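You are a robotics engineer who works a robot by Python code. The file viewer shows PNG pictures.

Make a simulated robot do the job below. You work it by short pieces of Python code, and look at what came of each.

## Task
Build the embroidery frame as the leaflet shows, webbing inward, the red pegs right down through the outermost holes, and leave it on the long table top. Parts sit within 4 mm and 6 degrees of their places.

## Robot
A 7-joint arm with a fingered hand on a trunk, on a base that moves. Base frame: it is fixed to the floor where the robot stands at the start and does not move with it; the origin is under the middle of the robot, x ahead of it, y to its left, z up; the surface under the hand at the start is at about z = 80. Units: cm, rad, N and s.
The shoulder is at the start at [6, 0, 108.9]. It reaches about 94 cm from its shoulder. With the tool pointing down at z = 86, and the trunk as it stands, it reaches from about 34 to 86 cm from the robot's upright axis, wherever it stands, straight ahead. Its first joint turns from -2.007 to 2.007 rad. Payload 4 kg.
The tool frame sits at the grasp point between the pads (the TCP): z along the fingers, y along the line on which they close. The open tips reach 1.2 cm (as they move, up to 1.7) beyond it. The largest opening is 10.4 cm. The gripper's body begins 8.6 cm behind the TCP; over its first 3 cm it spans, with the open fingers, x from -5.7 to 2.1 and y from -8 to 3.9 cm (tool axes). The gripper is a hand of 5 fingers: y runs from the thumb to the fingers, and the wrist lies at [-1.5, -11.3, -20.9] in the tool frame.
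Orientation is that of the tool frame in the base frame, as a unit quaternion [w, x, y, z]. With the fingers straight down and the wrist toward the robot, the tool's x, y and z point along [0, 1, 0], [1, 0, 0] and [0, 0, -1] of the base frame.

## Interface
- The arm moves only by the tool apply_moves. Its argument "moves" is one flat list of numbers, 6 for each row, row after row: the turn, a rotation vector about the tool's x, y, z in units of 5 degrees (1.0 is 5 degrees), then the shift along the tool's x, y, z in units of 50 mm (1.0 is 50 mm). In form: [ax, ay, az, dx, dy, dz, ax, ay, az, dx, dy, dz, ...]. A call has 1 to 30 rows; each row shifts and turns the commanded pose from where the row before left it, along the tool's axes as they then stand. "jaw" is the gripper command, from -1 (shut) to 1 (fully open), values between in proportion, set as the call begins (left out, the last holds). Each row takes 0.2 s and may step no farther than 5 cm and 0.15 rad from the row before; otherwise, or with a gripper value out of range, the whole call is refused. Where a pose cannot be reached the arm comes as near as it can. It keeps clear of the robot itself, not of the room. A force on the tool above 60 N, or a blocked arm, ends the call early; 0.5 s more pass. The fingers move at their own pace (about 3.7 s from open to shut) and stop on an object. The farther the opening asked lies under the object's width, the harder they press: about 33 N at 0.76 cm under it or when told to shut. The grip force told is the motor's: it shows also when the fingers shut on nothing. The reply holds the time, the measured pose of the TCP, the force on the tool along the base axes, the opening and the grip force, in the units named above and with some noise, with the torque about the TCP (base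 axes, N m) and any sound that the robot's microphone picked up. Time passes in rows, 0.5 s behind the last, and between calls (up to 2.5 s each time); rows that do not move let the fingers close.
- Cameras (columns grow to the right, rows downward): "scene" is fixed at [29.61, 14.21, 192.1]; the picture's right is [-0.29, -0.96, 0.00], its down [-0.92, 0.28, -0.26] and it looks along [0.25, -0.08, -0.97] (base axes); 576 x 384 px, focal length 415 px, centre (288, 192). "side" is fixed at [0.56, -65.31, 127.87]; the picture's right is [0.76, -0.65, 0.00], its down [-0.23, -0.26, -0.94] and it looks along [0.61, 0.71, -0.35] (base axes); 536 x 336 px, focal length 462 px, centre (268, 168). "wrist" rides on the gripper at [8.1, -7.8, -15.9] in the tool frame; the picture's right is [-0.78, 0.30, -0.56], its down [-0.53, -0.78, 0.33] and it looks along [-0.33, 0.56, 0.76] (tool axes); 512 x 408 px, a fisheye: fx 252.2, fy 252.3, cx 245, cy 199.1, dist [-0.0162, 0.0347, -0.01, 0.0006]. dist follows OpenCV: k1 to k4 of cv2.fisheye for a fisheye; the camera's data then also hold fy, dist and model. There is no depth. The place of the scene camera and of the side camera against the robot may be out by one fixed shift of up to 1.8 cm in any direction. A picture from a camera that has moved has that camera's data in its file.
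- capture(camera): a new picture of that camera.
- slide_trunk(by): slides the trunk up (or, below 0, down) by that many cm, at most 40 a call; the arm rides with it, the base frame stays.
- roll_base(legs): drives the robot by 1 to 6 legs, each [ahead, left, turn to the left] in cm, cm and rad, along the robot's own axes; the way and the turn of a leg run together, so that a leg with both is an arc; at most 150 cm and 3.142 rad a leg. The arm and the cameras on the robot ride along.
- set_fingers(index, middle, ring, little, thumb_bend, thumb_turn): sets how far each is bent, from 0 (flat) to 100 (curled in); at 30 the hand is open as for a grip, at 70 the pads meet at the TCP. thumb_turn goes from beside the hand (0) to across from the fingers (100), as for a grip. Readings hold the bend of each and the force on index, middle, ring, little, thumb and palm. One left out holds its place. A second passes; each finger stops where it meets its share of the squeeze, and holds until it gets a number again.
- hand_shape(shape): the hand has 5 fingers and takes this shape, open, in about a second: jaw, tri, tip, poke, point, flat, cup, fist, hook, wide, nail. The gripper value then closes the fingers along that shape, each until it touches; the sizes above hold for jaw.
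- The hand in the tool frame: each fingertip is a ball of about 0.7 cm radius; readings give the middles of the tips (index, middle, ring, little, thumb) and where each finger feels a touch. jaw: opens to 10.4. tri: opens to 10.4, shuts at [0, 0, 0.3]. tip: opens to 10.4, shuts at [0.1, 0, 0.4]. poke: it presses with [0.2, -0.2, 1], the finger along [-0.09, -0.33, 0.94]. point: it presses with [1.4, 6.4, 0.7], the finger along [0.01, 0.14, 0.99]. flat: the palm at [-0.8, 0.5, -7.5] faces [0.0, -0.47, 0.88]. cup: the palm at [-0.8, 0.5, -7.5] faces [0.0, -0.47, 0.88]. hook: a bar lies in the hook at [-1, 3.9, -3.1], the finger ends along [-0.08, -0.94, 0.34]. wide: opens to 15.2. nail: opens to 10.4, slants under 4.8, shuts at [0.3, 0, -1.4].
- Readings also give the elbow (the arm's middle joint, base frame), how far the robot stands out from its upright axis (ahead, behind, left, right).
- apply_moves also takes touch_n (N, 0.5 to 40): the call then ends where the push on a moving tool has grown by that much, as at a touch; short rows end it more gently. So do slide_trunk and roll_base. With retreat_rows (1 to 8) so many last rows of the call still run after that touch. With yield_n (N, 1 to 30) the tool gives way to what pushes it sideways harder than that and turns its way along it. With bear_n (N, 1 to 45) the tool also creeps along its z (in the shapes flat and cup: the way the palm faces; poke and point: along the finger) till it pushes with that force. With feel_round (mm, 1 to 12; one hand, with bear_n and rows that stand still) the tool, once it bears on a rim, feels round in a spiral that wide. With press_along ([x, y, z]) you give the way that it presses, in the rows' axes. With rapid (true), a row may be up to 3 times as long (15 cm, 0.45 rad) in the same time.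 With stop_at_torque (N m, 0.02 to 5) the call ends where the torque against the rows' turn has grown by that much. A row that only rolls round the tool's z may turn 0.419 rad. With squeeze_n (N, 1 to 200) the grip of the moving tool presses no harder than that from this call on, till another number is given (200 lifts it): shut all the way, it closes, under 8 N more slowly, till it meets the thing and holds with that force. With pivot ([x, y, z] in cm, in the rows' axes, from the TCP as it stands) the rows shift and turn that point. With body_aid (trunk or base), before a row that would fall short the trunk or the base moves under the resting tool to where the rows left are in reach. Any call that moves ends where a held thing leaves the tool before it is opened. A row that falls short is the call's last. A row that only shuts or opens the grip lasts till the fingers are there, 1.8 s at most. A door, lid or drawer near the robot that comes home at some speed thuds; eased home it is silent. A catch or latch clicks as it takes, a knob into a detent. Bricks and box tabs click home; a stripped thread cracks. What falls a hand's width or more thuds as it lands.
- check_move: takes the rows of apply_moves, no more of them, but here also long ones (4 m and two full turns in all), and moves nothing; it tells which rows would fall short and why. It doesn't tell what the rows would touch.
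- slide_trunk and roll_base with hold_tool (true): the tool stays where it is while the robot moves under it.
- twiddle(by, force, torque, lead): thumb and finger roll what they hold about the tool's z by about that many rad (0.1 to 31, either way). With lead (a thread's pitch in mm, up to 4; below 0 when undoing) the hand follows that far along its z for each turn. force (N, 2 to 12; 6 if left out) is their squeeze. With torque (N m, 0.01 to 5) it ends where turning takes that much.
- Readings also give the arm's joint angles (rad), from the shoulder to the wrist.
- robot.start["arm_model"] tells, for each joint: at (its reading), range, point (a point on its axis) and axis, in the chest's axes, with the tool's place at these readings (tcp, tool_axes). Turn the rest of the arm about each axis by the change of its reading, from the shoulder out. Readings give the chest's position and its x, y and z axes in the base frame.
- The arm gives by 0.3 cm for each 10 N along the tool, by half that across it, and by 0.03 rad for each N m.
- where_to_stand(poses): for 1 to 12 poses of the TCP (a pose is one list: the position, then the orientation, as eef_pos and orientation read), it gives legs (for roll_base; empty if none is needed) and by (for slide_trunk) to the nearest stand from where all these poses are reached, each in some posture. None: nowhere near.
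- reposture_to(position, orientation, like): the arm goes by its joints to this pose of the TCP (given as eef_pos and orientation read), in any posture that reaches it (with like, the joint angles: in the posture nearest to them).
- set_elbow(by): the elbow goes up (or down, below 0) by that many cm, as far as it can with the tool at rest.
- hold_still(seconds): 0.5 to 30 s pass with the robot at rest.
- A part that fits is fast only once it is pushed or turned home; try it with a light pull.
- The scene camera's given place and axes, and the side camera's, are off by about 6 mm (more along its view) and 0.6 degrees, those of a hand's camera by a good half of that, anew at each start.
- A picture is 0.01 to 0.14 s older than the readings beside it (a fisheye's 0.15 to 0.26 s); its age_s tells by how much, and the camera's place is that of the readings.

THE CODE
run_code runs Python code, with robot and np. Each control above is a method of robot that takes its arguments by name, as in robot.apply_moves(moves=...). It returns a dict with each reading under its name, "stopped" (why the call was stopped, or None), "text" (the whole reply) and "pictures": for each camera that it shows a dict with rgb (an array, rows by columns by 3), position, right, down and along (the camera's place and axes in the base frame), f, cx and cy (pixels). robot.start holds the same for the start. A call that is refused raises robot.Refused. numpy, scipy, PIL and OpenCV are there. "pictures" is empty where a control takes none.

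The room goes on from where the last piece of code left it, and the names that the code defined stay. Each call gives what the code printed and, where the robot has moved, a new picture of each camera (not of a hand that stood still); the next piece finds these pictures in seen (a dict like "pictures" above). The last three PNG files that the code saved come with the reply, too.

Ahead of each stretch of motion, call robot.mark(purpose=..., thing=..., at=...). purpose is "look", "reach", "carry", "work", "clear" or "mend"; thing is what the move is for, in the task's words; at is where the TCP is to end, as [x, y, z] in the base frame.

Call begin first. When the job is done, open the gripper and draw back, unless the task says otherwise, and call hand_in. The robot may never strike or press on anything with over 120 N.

Request:
begin()

```text
The code runs in /workdir/runs/start0.
clock: 0.0
eef_pos: [43.49, -38.22, 110.21]
orientation: [0.0, 0.707, 0.707, 0.0]
ft_force: [-0.1, 0.2, 0.3]
ft_torque: [0.01, -0.01, -0.02]
width: 10.37
finger_force: 0.1
shape: jaw
bend: [30.0, 30.0, 30.0, 30.0, 30.0, 97.0]
finger forces: [0.0, 0.1, 0.0, 0.1, 0.0, 0.0]
fingertips: [[0.61, 5.83, 0.35], [-1.11, 5.87, 0.35], [-2.8, 5.91, 0.01], [-4.24, 5.7, -1.95], [-0.05, -5.89, 0.15]]
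joint angles: [1.15, 0.415, 0.218, 1.447, 0.534, 0.965, -1.204]
elbow: [11.83, -13.16, 140.91]
trunk travel left (down, up): [-66.9, 32.1]
robot x, y, heading: [0.1, 0.28, 0.0]
stands out: [51.1, 27.6, 27.6, 45.3]
chest position: [0.08, -0.04, 108.82]
chest axes: [[1.0, 0.0, -0.0008], [0.0, 1.0, 0.0006], [0.0008, -0.0006, 1.0]]
at 0 s; pictures: scene, wrist, side
```

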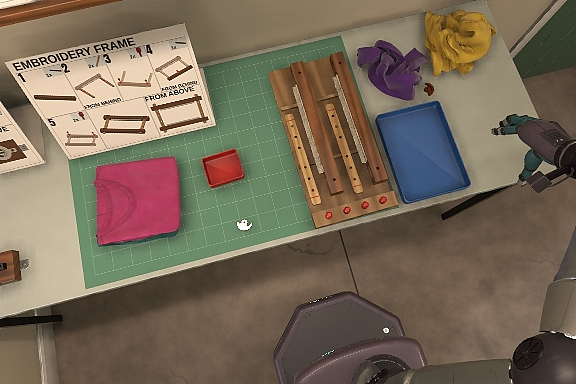

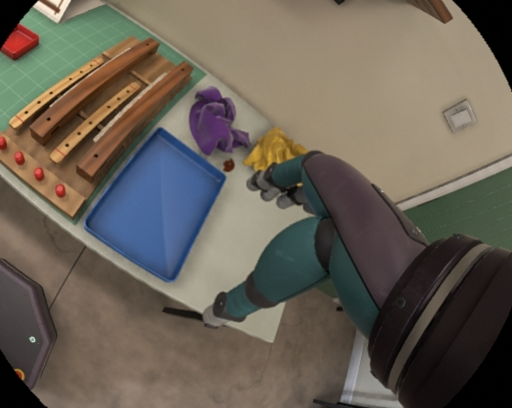

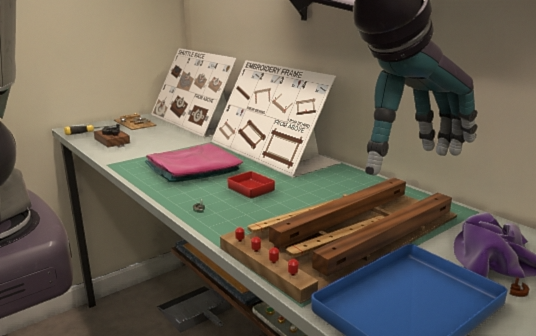

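```python
from PIL import Image
import cv2
print({k:(v if k not in('pictures','text') else None) for k,v in robot.start.items()})
def stack(cam,n=12):
    ims=[];
    for i in range(n):
        r=robot.capture(camera=cam); p=r['pictures'][cam]; ims.append(p['rgb'].astype(float))
    p=dict(p); p['rgb']=np.mean(ims,0); return p,r
S,r=stack('scene'); D,r=stack('side'); W0,r=stack('wrist')
print(r['text'])
for p in (S,D,W0): print({k:v for k,v in p.items() if k!='rgb'})
def crop(p,x0,y0,x1,y1,s,name):
    im=np.clip(p['rgb'],0,255).astype(np.uint8)[y0:y1,x0:x1]
    im=cv2.resize(im,None,fx=s,fy=s,interpolation=cv2.INTER_CUBIC)
    Image.fromarray(im).save(name)
crop(S,0,15,225,165,6,'a.png')
crop(S,255,40,415,235,6,'b.png')
crop(D,205,165,475,315,5,'c.png')
```

```text
{'stopped': None, 'text': None, 'clock': 0.0, 'eef_pos': [43.49, -38.22, 110.21], 'orientation': [0.0, 0.707, 0.707, 0.0], 'ft_force': [-0.1, 0.2, 0.3], 'ft_torque': [0.01, -0.01, -0.02], 'width': 10.37, 'finger_force': 0.1, 'shape': 'jaw', 'bend': [30.0, 30.0, 30.0, 30.0, 30.0, 97.0], 'finger forces': [0.0, 0.1, 0.0, 0.1, 0.0, 0.0], 'fingertips': [[0.61, 5.83, 0.35], [-1.11, 5.87, 0.35], [-2.8, 5.91, 0.01], [-4.24, 5.7, -1.95], [-0.05, -5.89, 0.15]], 'joint angles': [1.15, 0.415, 0.218, 1.447, 0.534, 0.965, -1.204], 'elbow': [11.83, -13.16, 140.91], 'trunk travel left (down, up)': [-66.9, 32.1], 'robot x, y, heading': [0.1, 0.28, 0.0], 'stands out': [51.1, 27.6, 27.6, 45.3], 'chest position': [0.08, -0.04, 108.82], 'chest axes': [[1.0, 0.0, -0.0008], [0.0, 1.0, 0.0006], [0.0008, -0.0006, 1.0]], 'pictures': None, 'arm_model': {'at': [1.14947, 0.41574, 0.21764, 1.44618, 0.53355, 0.96447, -1.20358], 'range': [[-1.95477, 1.95477], [-0.31416, 2.70526], [-2.56563, 2.56563], [0.03491, 2.6529], [-2.86234, 2.86234],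 [-2.00713, 2.00713], [-3.00197, 3.00197]], 'point': [[5.92, 0.06, -9.98], [5.91, 0.07, 0.02], [7.64, -3.8, 9.63], [11.67, -12.81, 32.05], [18.15, -21.4, 28.95], [31.93, -39.66, 22.37], [36.14, -39.66, 16.78]], 'axis': [[0.0008, -0.0006, -1.0], [0.9125, 0.409, 0.0005], [0.1644, -0.3679, 0.9152], [0.8101, 0.5797, 0.0875], [0.5788, -0.7671, -0.2766], [0.7449, 0.3595, 0.562], [0.6024, -0.0005, -0.7982]], 'slides': [False, False, False, False, False, False, False], 'tcp': [43.29, -38.17, 1.45], 'tool_axes': [[-0.0001, 1.0, -0.0007], [1.0, 0.0001, 0.0008], [0.0008, -0.0007, -1.0]]}}
taken
{'position': array([ 29.61,  14.21, 192.1 ]), 'right': array([-0.2934, -0.956 ,  0.    ]), 'down': array([-0.9238,  0.2835, -0.2574]), 'along': array([ 0.2461, -0.0755, -0.9663]), 'f': 415.4, 'cx': 288.0, 'cy': 192.0, 'age_s': 0.036}
{'position': array([  0.56, -65.31, 127.87]), 'right': array([ 0.7591, -0.651 ,  0.    ]), 'down': array([-0.227 , -0.2648, -0.9372]), 'along': array([ 0.6101,  0.7114, -0.3488]), 'f': 461.6, 'cx': 268.0, 'cy': 168.0, 'age_s': 0.047}
{'position': array([ 35.63, -30.11, 126.1 ]), 'right': array([ 0.2965, -0.7762,  0.5564]), 'down': array([-0.7765, -0.5351, -0.3328]), 'along': array([ 0.5561, -0.3334, -0.7613]), 'f': 252.2, 'cx': 245.0, 'cy': 199.1, 'fy': 252.3, 'dist': array([-0.0162,  0.0347, -0.01  ,  0.0006]), 'model': 'fisheye', 'age_s': 0.192}
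at 0 s; pictures: a.png, b.png, c.png
```

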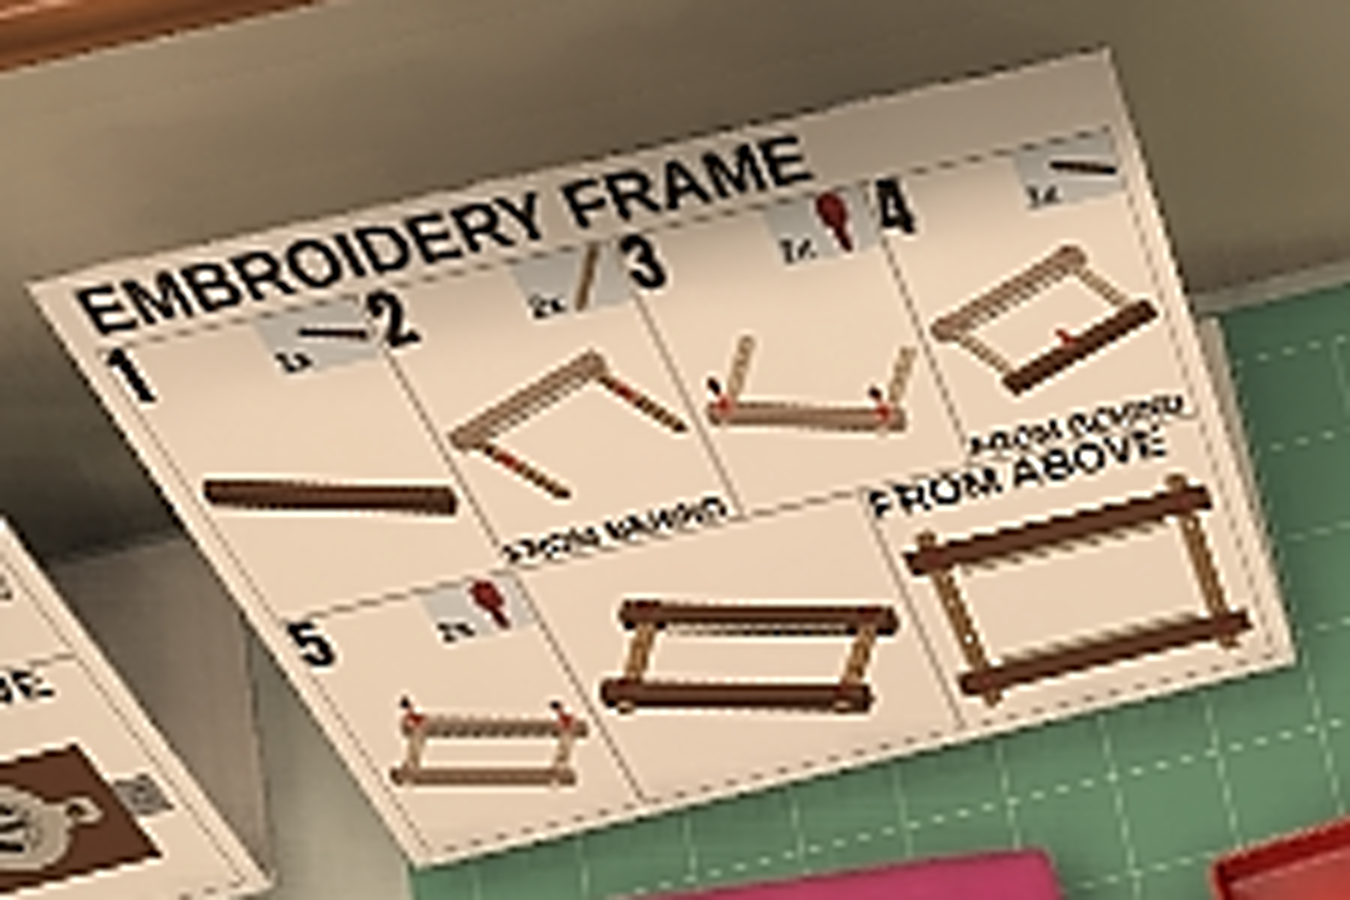

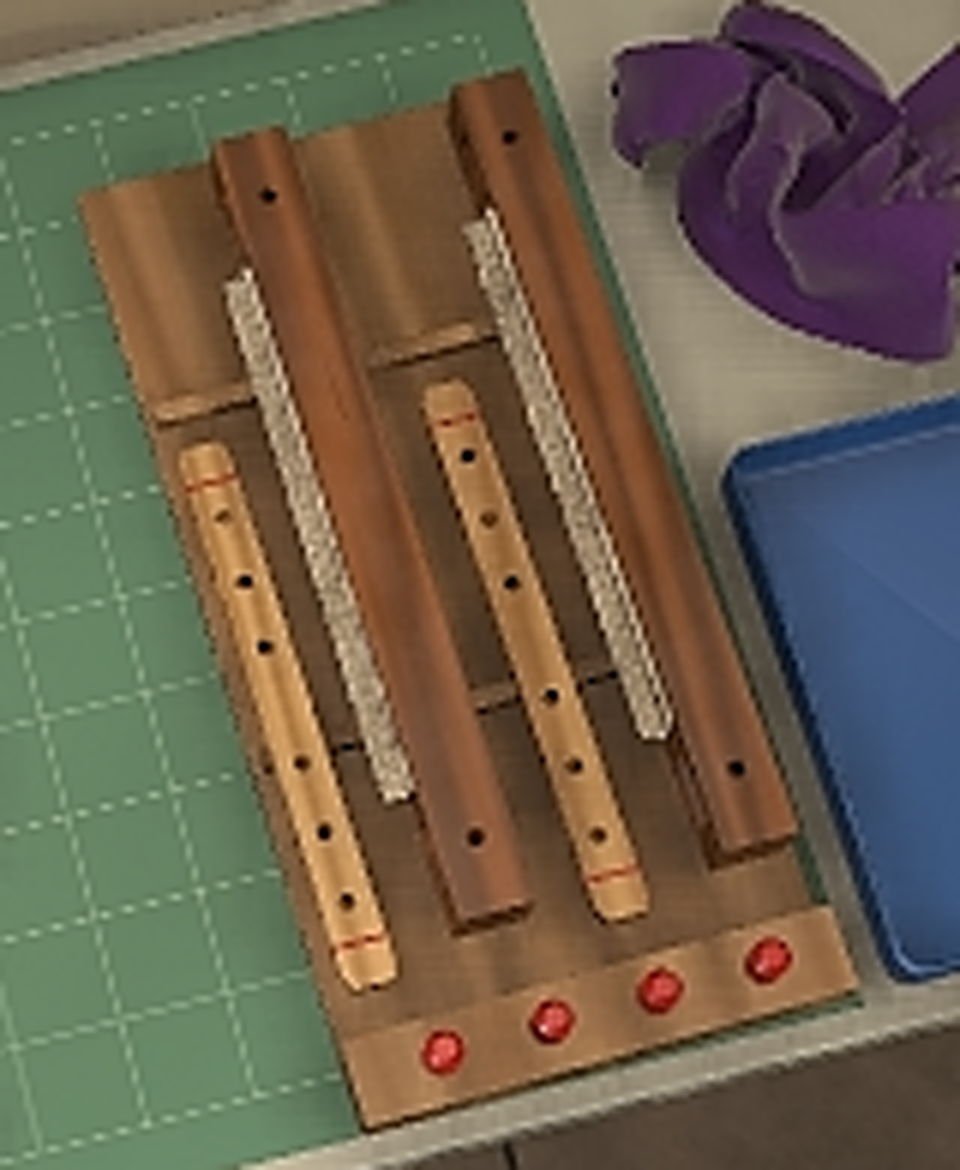

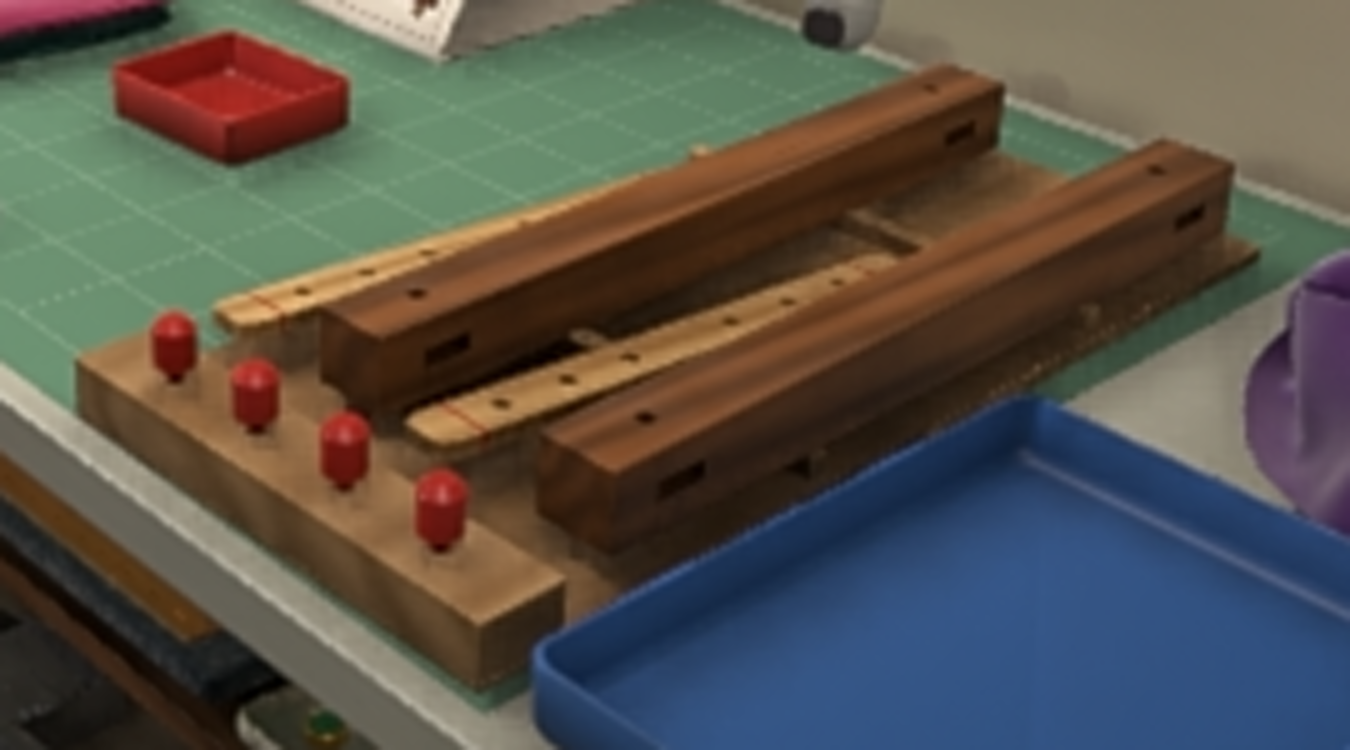

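```python
crop(D,205,50,345,185,8,'a.png')
crop(W0,0,20,240,240,5,'b.png')
crop(S,50,0,540,300,3,'c.png')
```

```text
at 0 s; pictures: a.png, b.png, c.png
```

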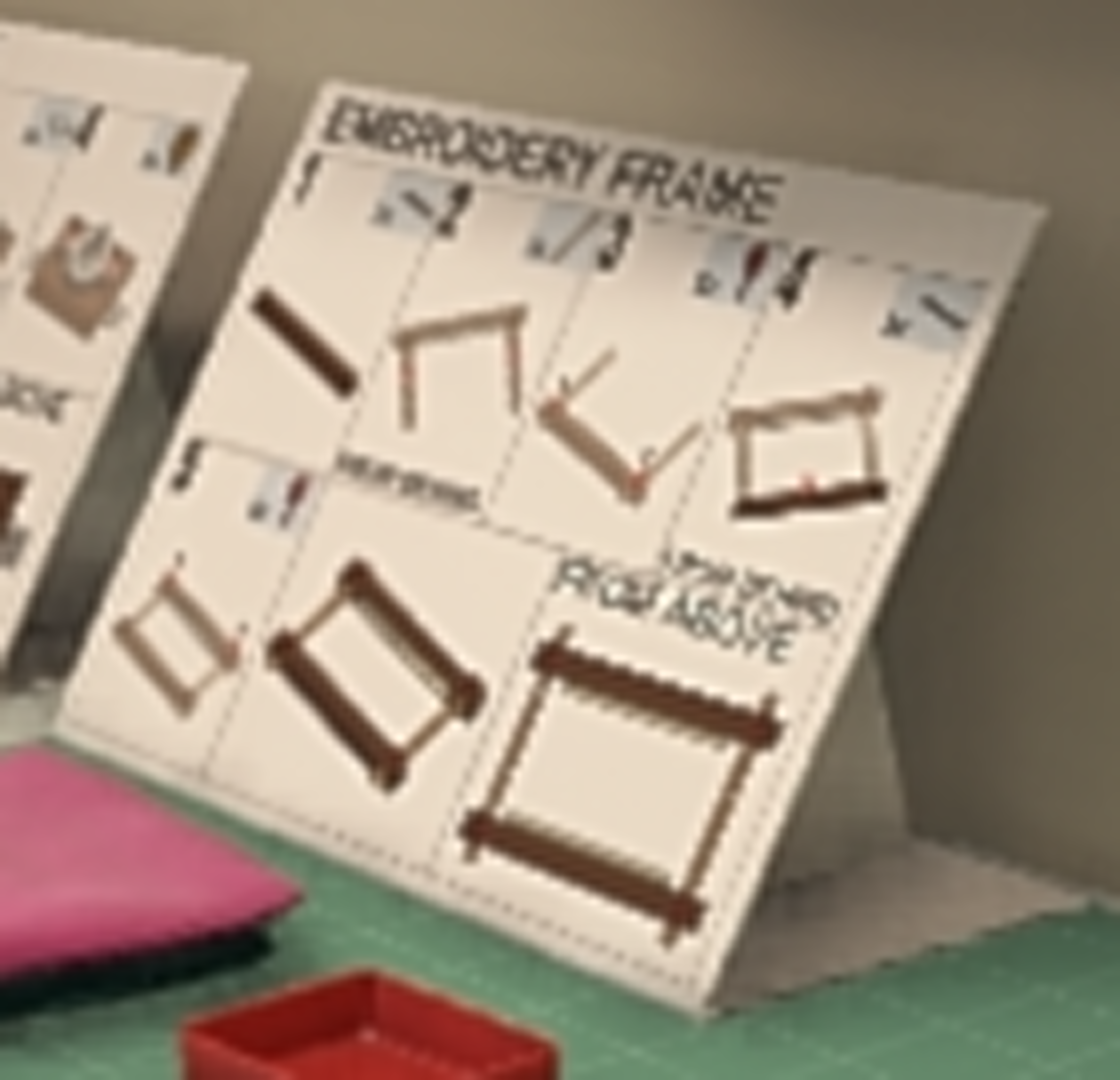

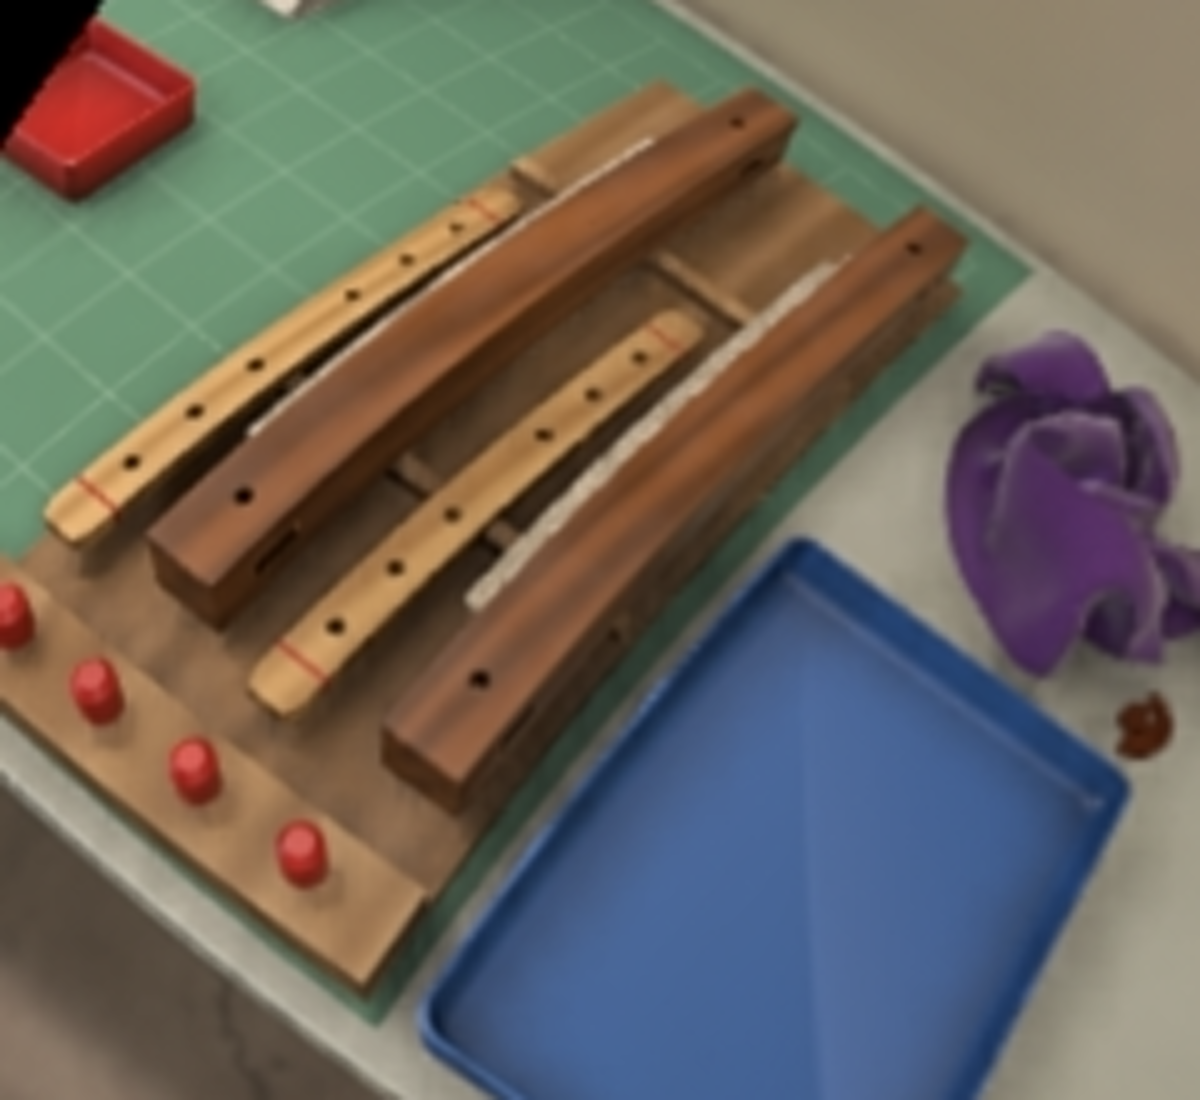

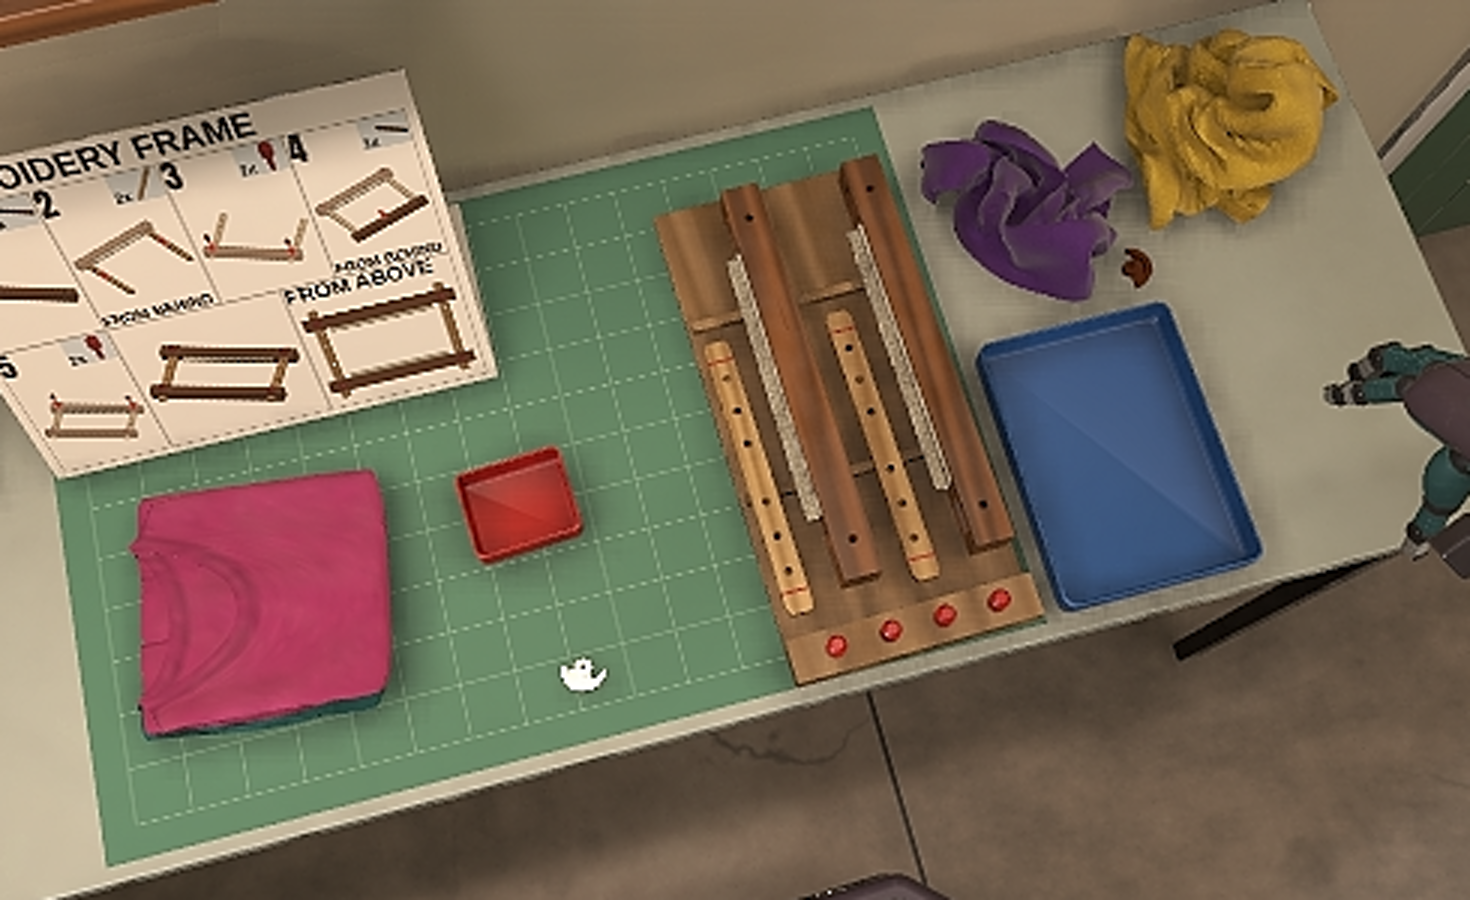

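```python
from scipy.spatial.transform import Rotation as Rot
from scipy.optimize import least_squares
np.set_printoptions(precision=3,suppress=True,linewidth=160)
def camR(p): 
    M=np.array([p['right'],p['down'],p['along']],float).T
    u,s,vt=np.linalg.svd(M); return u@vt
def proj(p,X):
    X=np.asarray(X,float); c=(X-np.array(p['position']))@camR(p)
    if p.get('model')=='fisheye':
        r=np.hypot(c[...,0],c[...,1])+1e-12; th=np.arctan2(r,c[...,2]); k=p['dist']
        td=th*(1+k[0]*th**2+k[1]*th**4+k[2]*th**6+k[3]*th**8)
        return np.stack([p['cx']+p['f']*td*c[...,0]/r,p['cy']+p['fy']*td*c[...,1]/r],-1)
    return np.stack([p['cx']+p['f']*c[...,0]/c[...,2],p['cy']+p['f']*c[...,1]/c[...,2]],-1)
def ray(p,uv):
    uv=np.asarray(uv,float)
    x=(uv[...,0]-p['cx'])/p['f']; y=(uv[...,1]-p['cy'])/p.get('fy',p['f'])
    if p.get('model')=='fisheye':
        td=np.hypot(x,y)+1e-12; th=td.copy(); k=p['dist']
        for i in range(20):
            th=th-(th*(1+k[0]*th**2+k[1]*th**4+k[2]*th**6+k[3]*th**8)-td)/(1+3*k[0]*th**2+5*k[1]*th**4+7*k[2]*th**6+9*k[3]*th**8)
        d=np.stack([np.sin(th)*x/td,np.sin(th)*y/td,np.cos(th)],-1)
    else:
        d=np.stack([x,y,np.ones_like(x)],-1); d/=np.linalg.norm(d,axis=-1,keepdims=True)
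    return d@camR(p).T
def onz(p,uv,z):
    d=ray(p,uv); o=np.array(p['position']); t=(z-o[2])/d[...,2]; return o+d*t[...,None]
def tri(obs):
    A=np.zeros((3,3)); b=np.zeros(3)
    for p,uv in obs:
        d=ray(p,uv); M=np.eye(3)-np.outer(d,d); A+=M; b+=M@np.array(p['position'])
    X=np.linalg.solve(A,b); return X,[proj(p,X)-uv for p,uv in obs]
# continuous pixel coords (pixel i covers i..i+1)
s=lambda x,y:np.array([255+x/6,40+y/6]); d=lambda x,y:np.array([205+x/5,165+y/5]); w=lambda x,y:np.array([x/5,20+y/5])
F={
'A_n':(s(475,837),d(416,294),w(243,495)),
'A_f':(s(268,195),d(931,88),w(737,122)),
'B_n':(s(736,768),d(645,417),w(480,679)),
'B_f':(s(509,136),d(1156,170),w(913,248)),
's1_0':(s(346,901),d(303,291),w(131,462)),
's1_1':(s(324,832),d(367,272),w(195,411)),
's1_2':(s(301,763),d(428,253),w(255,364)),
's1_3':(s(264,646),None,w(353,295)),
's1_4':(s(244,581),None,w(406,260)),
's1_5':(s(223,516),None,w(456,228)),
's2_0':(s(597,835),d(502,403),w(335,626)),
's2_1':(s(574,765),d(568,379),w(395,567)),
's2_2':(s(551,695),d(629,357),w(452,514)),
's2_3':(s(511,582),d(731,321),w(543,435)),
's2_4':(s(489,519),d(786,302),w(593,395)),
's2_5':(s(467,456),d(838,282),w(639,357)),
'p1':(s(442,1052),d(174,345),w(8,615)),
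'p2':(s(551,1021),d(255,394),w(97,690)),
'p3':(s(660,990),d(345,448),w(195,770)),
'p4':(s(768,959),d(441,508),w(302,853)),
'A_nl':(s(452,922),d(321,307),w(149,537)),
'A_nr':(s(531,902),d(380,339),w(207,587)),
'B_nl':(s(722,851),d(539,432),w(384,729)),
'B_nr':(s(800,830),d(617,473),w(457,783)),
'A_fr':(s(286,126),d(1005,84),w(799,120)),
'B_fr':(s(526,69),d(1234,165),w(968,239)),
'blk_nr':(s(858,987),d(481,625),w(364,986)),
'blk_fr':(s(830,905),d(565,580),w(428,888)),
'blk_nl':(s(363,1127),d(76,359),None),
'mat_nr':(s(864,1001),d(487,712),w(377,1027)),
'brd_fl':(s(78,198),None,w(661,80)),
}
for k,v in F.items():
    X,e=tri([(p,u) for p,u in zip((S,D,W0),v) if u is not None]); print(k,X,np.array(e).round(1).tolist())
```

```text
A_n [55.737 -6.808 86.154] [[0.6, 1.9], [-0.7, 1.1], [2.4, -3.4]]
A_f [88.807 -7.347 85.985] [[-0.3, 2.4], [-0.1, 1.7], [2.7, -2.6]]
B_n [ 55.337 -18.934  86.235] [[0.6, 1.9], [-1.0, 1.2], [2.8, -3.6]]
B_f [ 88.473 -19.336  85.887] [[-0.4, 2.5], [0.0, 2.0], [2.8, -2.8]]
s1_0 [55.079 -0.75  84.113] [[0.7, 1.9], [-0.7, 1.2], [2.3, -3.6]]
s1_1 [58.55  -0.815 83.839] [[0.6, 1.8], [-0.7, 1.3], [2.2, -3.4]]
s1_2 [62.053 -0.822 83.577] [[0.5, 1.9], [-0.7, 1.3], [2.3, -3.3]]
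s1_3 [68.307 -0.806 82.366] [[-0.3, 2.5], [2.7, -1.6]]
s1_4 [71.801 -0.889 82.099] [[-0.4, 2.5], [2.7, -1.5]]
s1_5 [75.37  -0.924 81.791] [[-0.5, 2.6], [2.8, -1.4]]
s2_0 [ 54.702 -12.532  84.203] [[0.7, 1.8], [-1.1, 1.2], [2.6, -3.7]]
s2_1 [ 58.182 -12.637  83.974] [[0.6, 1.9], [-1.0, 1.3], [2.7, -3.5]]
s2_2 [ 61.673 -12.72   83.706] [[0.4, 2.3], [-0.5, 1.2], [2.8, -3.5]]
s2_3 [ 67.673 -12.857  83.197] [[0.2, 2.3], [-0.6, 1.5], [2.9, -3.3]]
s2_4 [ 71.135 -12.963  82.904] [[0.2, 2.2], [-0.4, 1.6], [2.6, -3.2]]
s2_5 [ 74.6   -13.025  82.697] [[0.0, 2.2], [-0.3, 1.6], [2.6, -3.0]]
p1 [47.108 -2.546 85.273] [[0.9, 1.8], [-0.8, 0.9], [2.2, -3.6]]
p2 [47.019 -7.535 85.359] [[0.9, 1.7], [-0.8, 0.9], [2.1, -3.6]]
p3 [ 46.927 -12.547  85.444] [[0.9, 1.7], [-1.1, 0.8], [2.4, -3.6]]
p4 [ 46.826 -17.519  85.494] [[0.8, 1.8], [-1.2, 0.6], [2.5, -3.5]]
A_nl [52.485 -4.812 85.774] [[1.1, 1.5], [-1.0, 1.7], [1.9, -4.3]]
A_nr [52.265 -8.356 85.988] [[1.0, 1.6], [-1.4, 1.4], [2.6, -4.1]]
B_nl [ 51.891 -17.161  86.104] [[1.0, 1.9], [-0.9, 1.5], [2.2, -4.4]]
B_nr [ 51.792 -20.683  86.241] [[0.7, 1.9], [-1.8, 1.1], [3.3, -3.8]]
A_fr [92.121 -9.274 85.88 ] [[-0.4, 2.5], [0.1, 1.8], [2.6, -2.6]]
B_fr [ 91.687 -21.178  85.914] [[-0.8, 2.5], [-0.1, 1.6], [3.0, -2.1]]
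blk_nr [ 44.761 -21.468  83.91 ] [[1.0, 1.5], [-1.7, 0.8], [2.3, -3.7]]
blk_fr [ 48.702 -21.495  83.91 ] [[0.6, 1.5], [-1.2, 0.6], [2.3, -2.8]]
blk_nl [45.703  1.681 83.605] [[-0.0, 0.2], [0.2, -0.1]]
mat_nr [ 44.365 -22.248  81.321] [[0.8, 1.8], [-1.7, 0.3], [2.8, -3.3]]
brd_fl [94.595  0.788 80.527] [[-0.7, 2.1], [2.1, -0.7]]
at 0 s; pictures: none, as the robot has not moved
```

```python
def ortho(p,x0,x1,y0,y1,z,s,name=None,grid=5,off=-0.5,gamma=1.0):
    # image: up=+x, left=+y
    xs=x1-(np.arange(int((x1-x0)*s))+.5)/s; ys=y1-(np.arange(int((y1-y0)*s))+.5)/s
    Y,X=np.meshgrid(ys,xs); uv=proj(p,np.stack([X,Y,np.full_like(X,z)],-1))+off
    im=cv2.remap(np.asarray(p['rgb'],np.float32),uv[...,0].astype(np.float32),uv[...,1].astype(np.float32),cv2.INTER_CUBIC)
    im=(255*(np.clip(im,0,255)/255)**gamma).astype(np.uint8).copy()
    if grid:
        ov=im.copy()
        for x in np.arange(np.ceil(x0/grid)*grid,x1,grid):
            r=int((x1-x)*s); cv2.line(ov,(0,r),(im.shape[1],r),(0,255,255),1)
        for y in np.arange(np.ceil(y0/grid)*grid,y1,grid):
            c=int((y1-y)*s); cv2.line(ov,(c,0),(c,im.shape[0]),(0,255,255),1)
        im=cv2.addWeighted(im,.7,ov,.3,0)
        for x in np.arange(np.ceil(x0/grid)*grid,x1,grid):
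            cv2.putText(im,'%g'%x,(2,int((x1-x)*s)-2),0,.45,(255,255,0),1)
        for y in np.arange(np.ceil(y0/grid)*grid,y1,grid):
            cv2.putText(im,'%g'%y,(int((y1-y)*s)+2,12),0,.45,(255,255,0),1)
    if name: Image.fromarray(im).save(name)
    return im
ortho(S,35,105,-65,65,80.3,11,'a.png');
ortho(D,35,105,-35,65,80.8,11,'b.png');
ortho(W0,35,105,-65,35,80.3,11,'c.png');
```

```text
at 0 s; pictures: a.png, b.png, c.png
```

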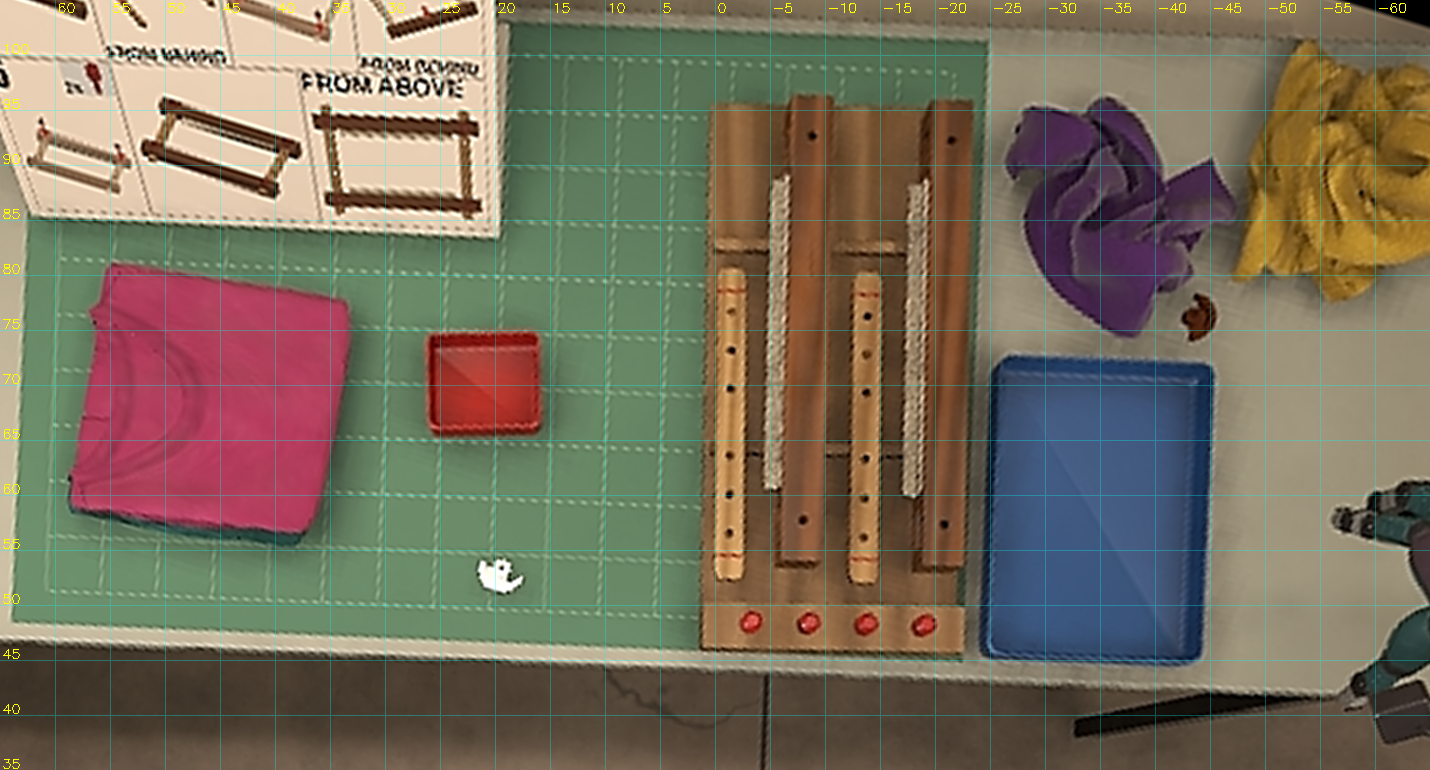

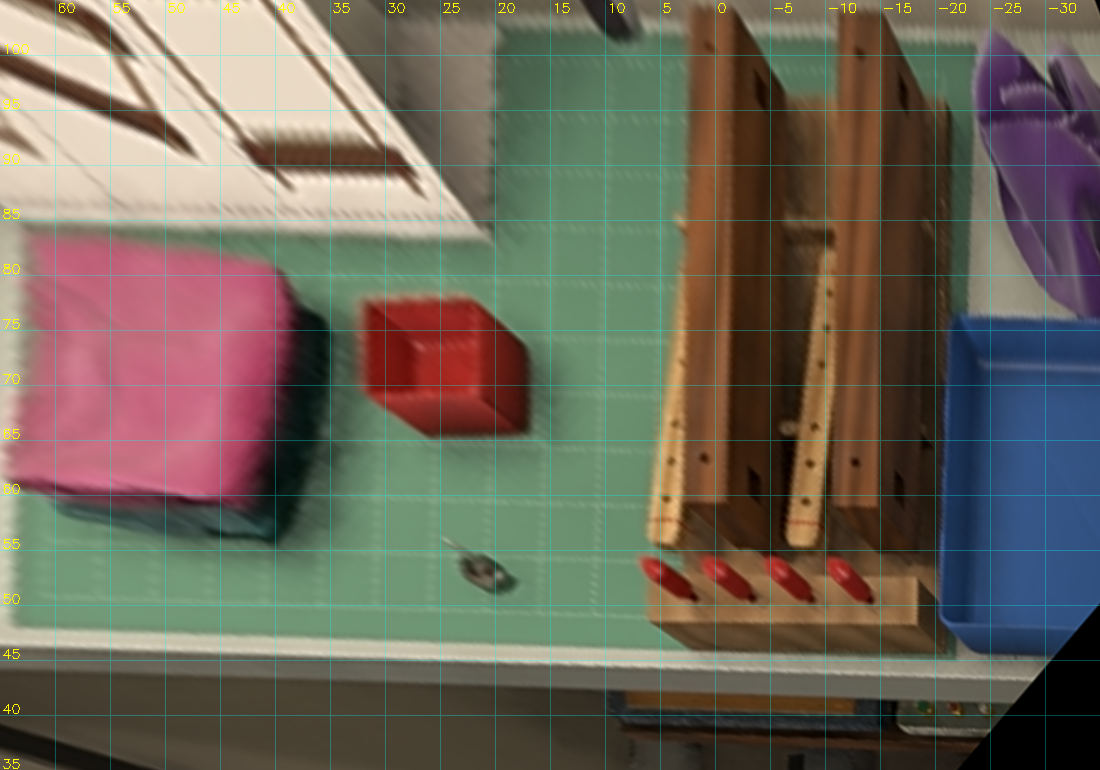

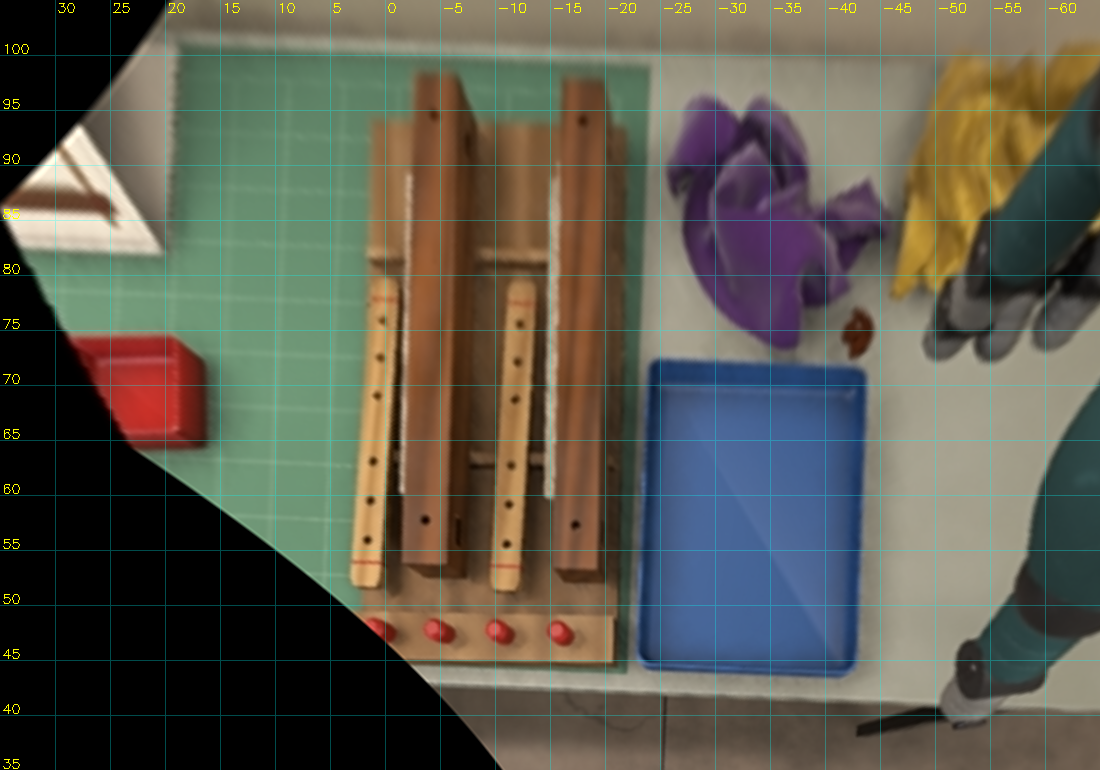

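```python
for i in range(5):
    r=robot.capture(camera='wrist'); p=r['pictures']['wrist']; print(p['position'],p['right'].tolist(),p['along'].tolist(), np.std(p['rgb'].astype(float)-W0['rgb']))
print(r.keys())
crop(W0,180,130,350,340,6,'a.png')
crop(D,350,40,490,190,7,'b.png')
crop(D,255,205,365,285,12,'c.png')
import os; print(os.cpu_count())
```

```text
[ 35.63 -30.11 126.1 ] [0.2965, -0.7762, 0.5564] [0.5561, -0.3334, -0.7613] 0.8346056938011989
[ 35.63 -30.11 126.1 ] [0.2965, -0.7762, 0.5564] [0.5561, -0.3334, -0.7613] 2.954751139460955
[ 35.63 -30.11 126.1 ] [0.2965, -0.7762, 0.5564] [0.5561, -0.3334, -0.7613] 1.8757354843424547
[ 35.63 -30.11 126.1 ] [0.2965, -0.7762, 0.5564] [0.5561, -0.3334, -0.7613] 1.8870641512151143
[ 35.63 -30.11 126.1 ] [0.2965, -0.7762, 0.5564] [0.5561, -0.3334, -0.7613] 0.9257780835176393
dict_keys(['stopped', 'text', 'taken', 'pictures'])
2
at 0 s; pictures: a.png, b.png, c.png
```

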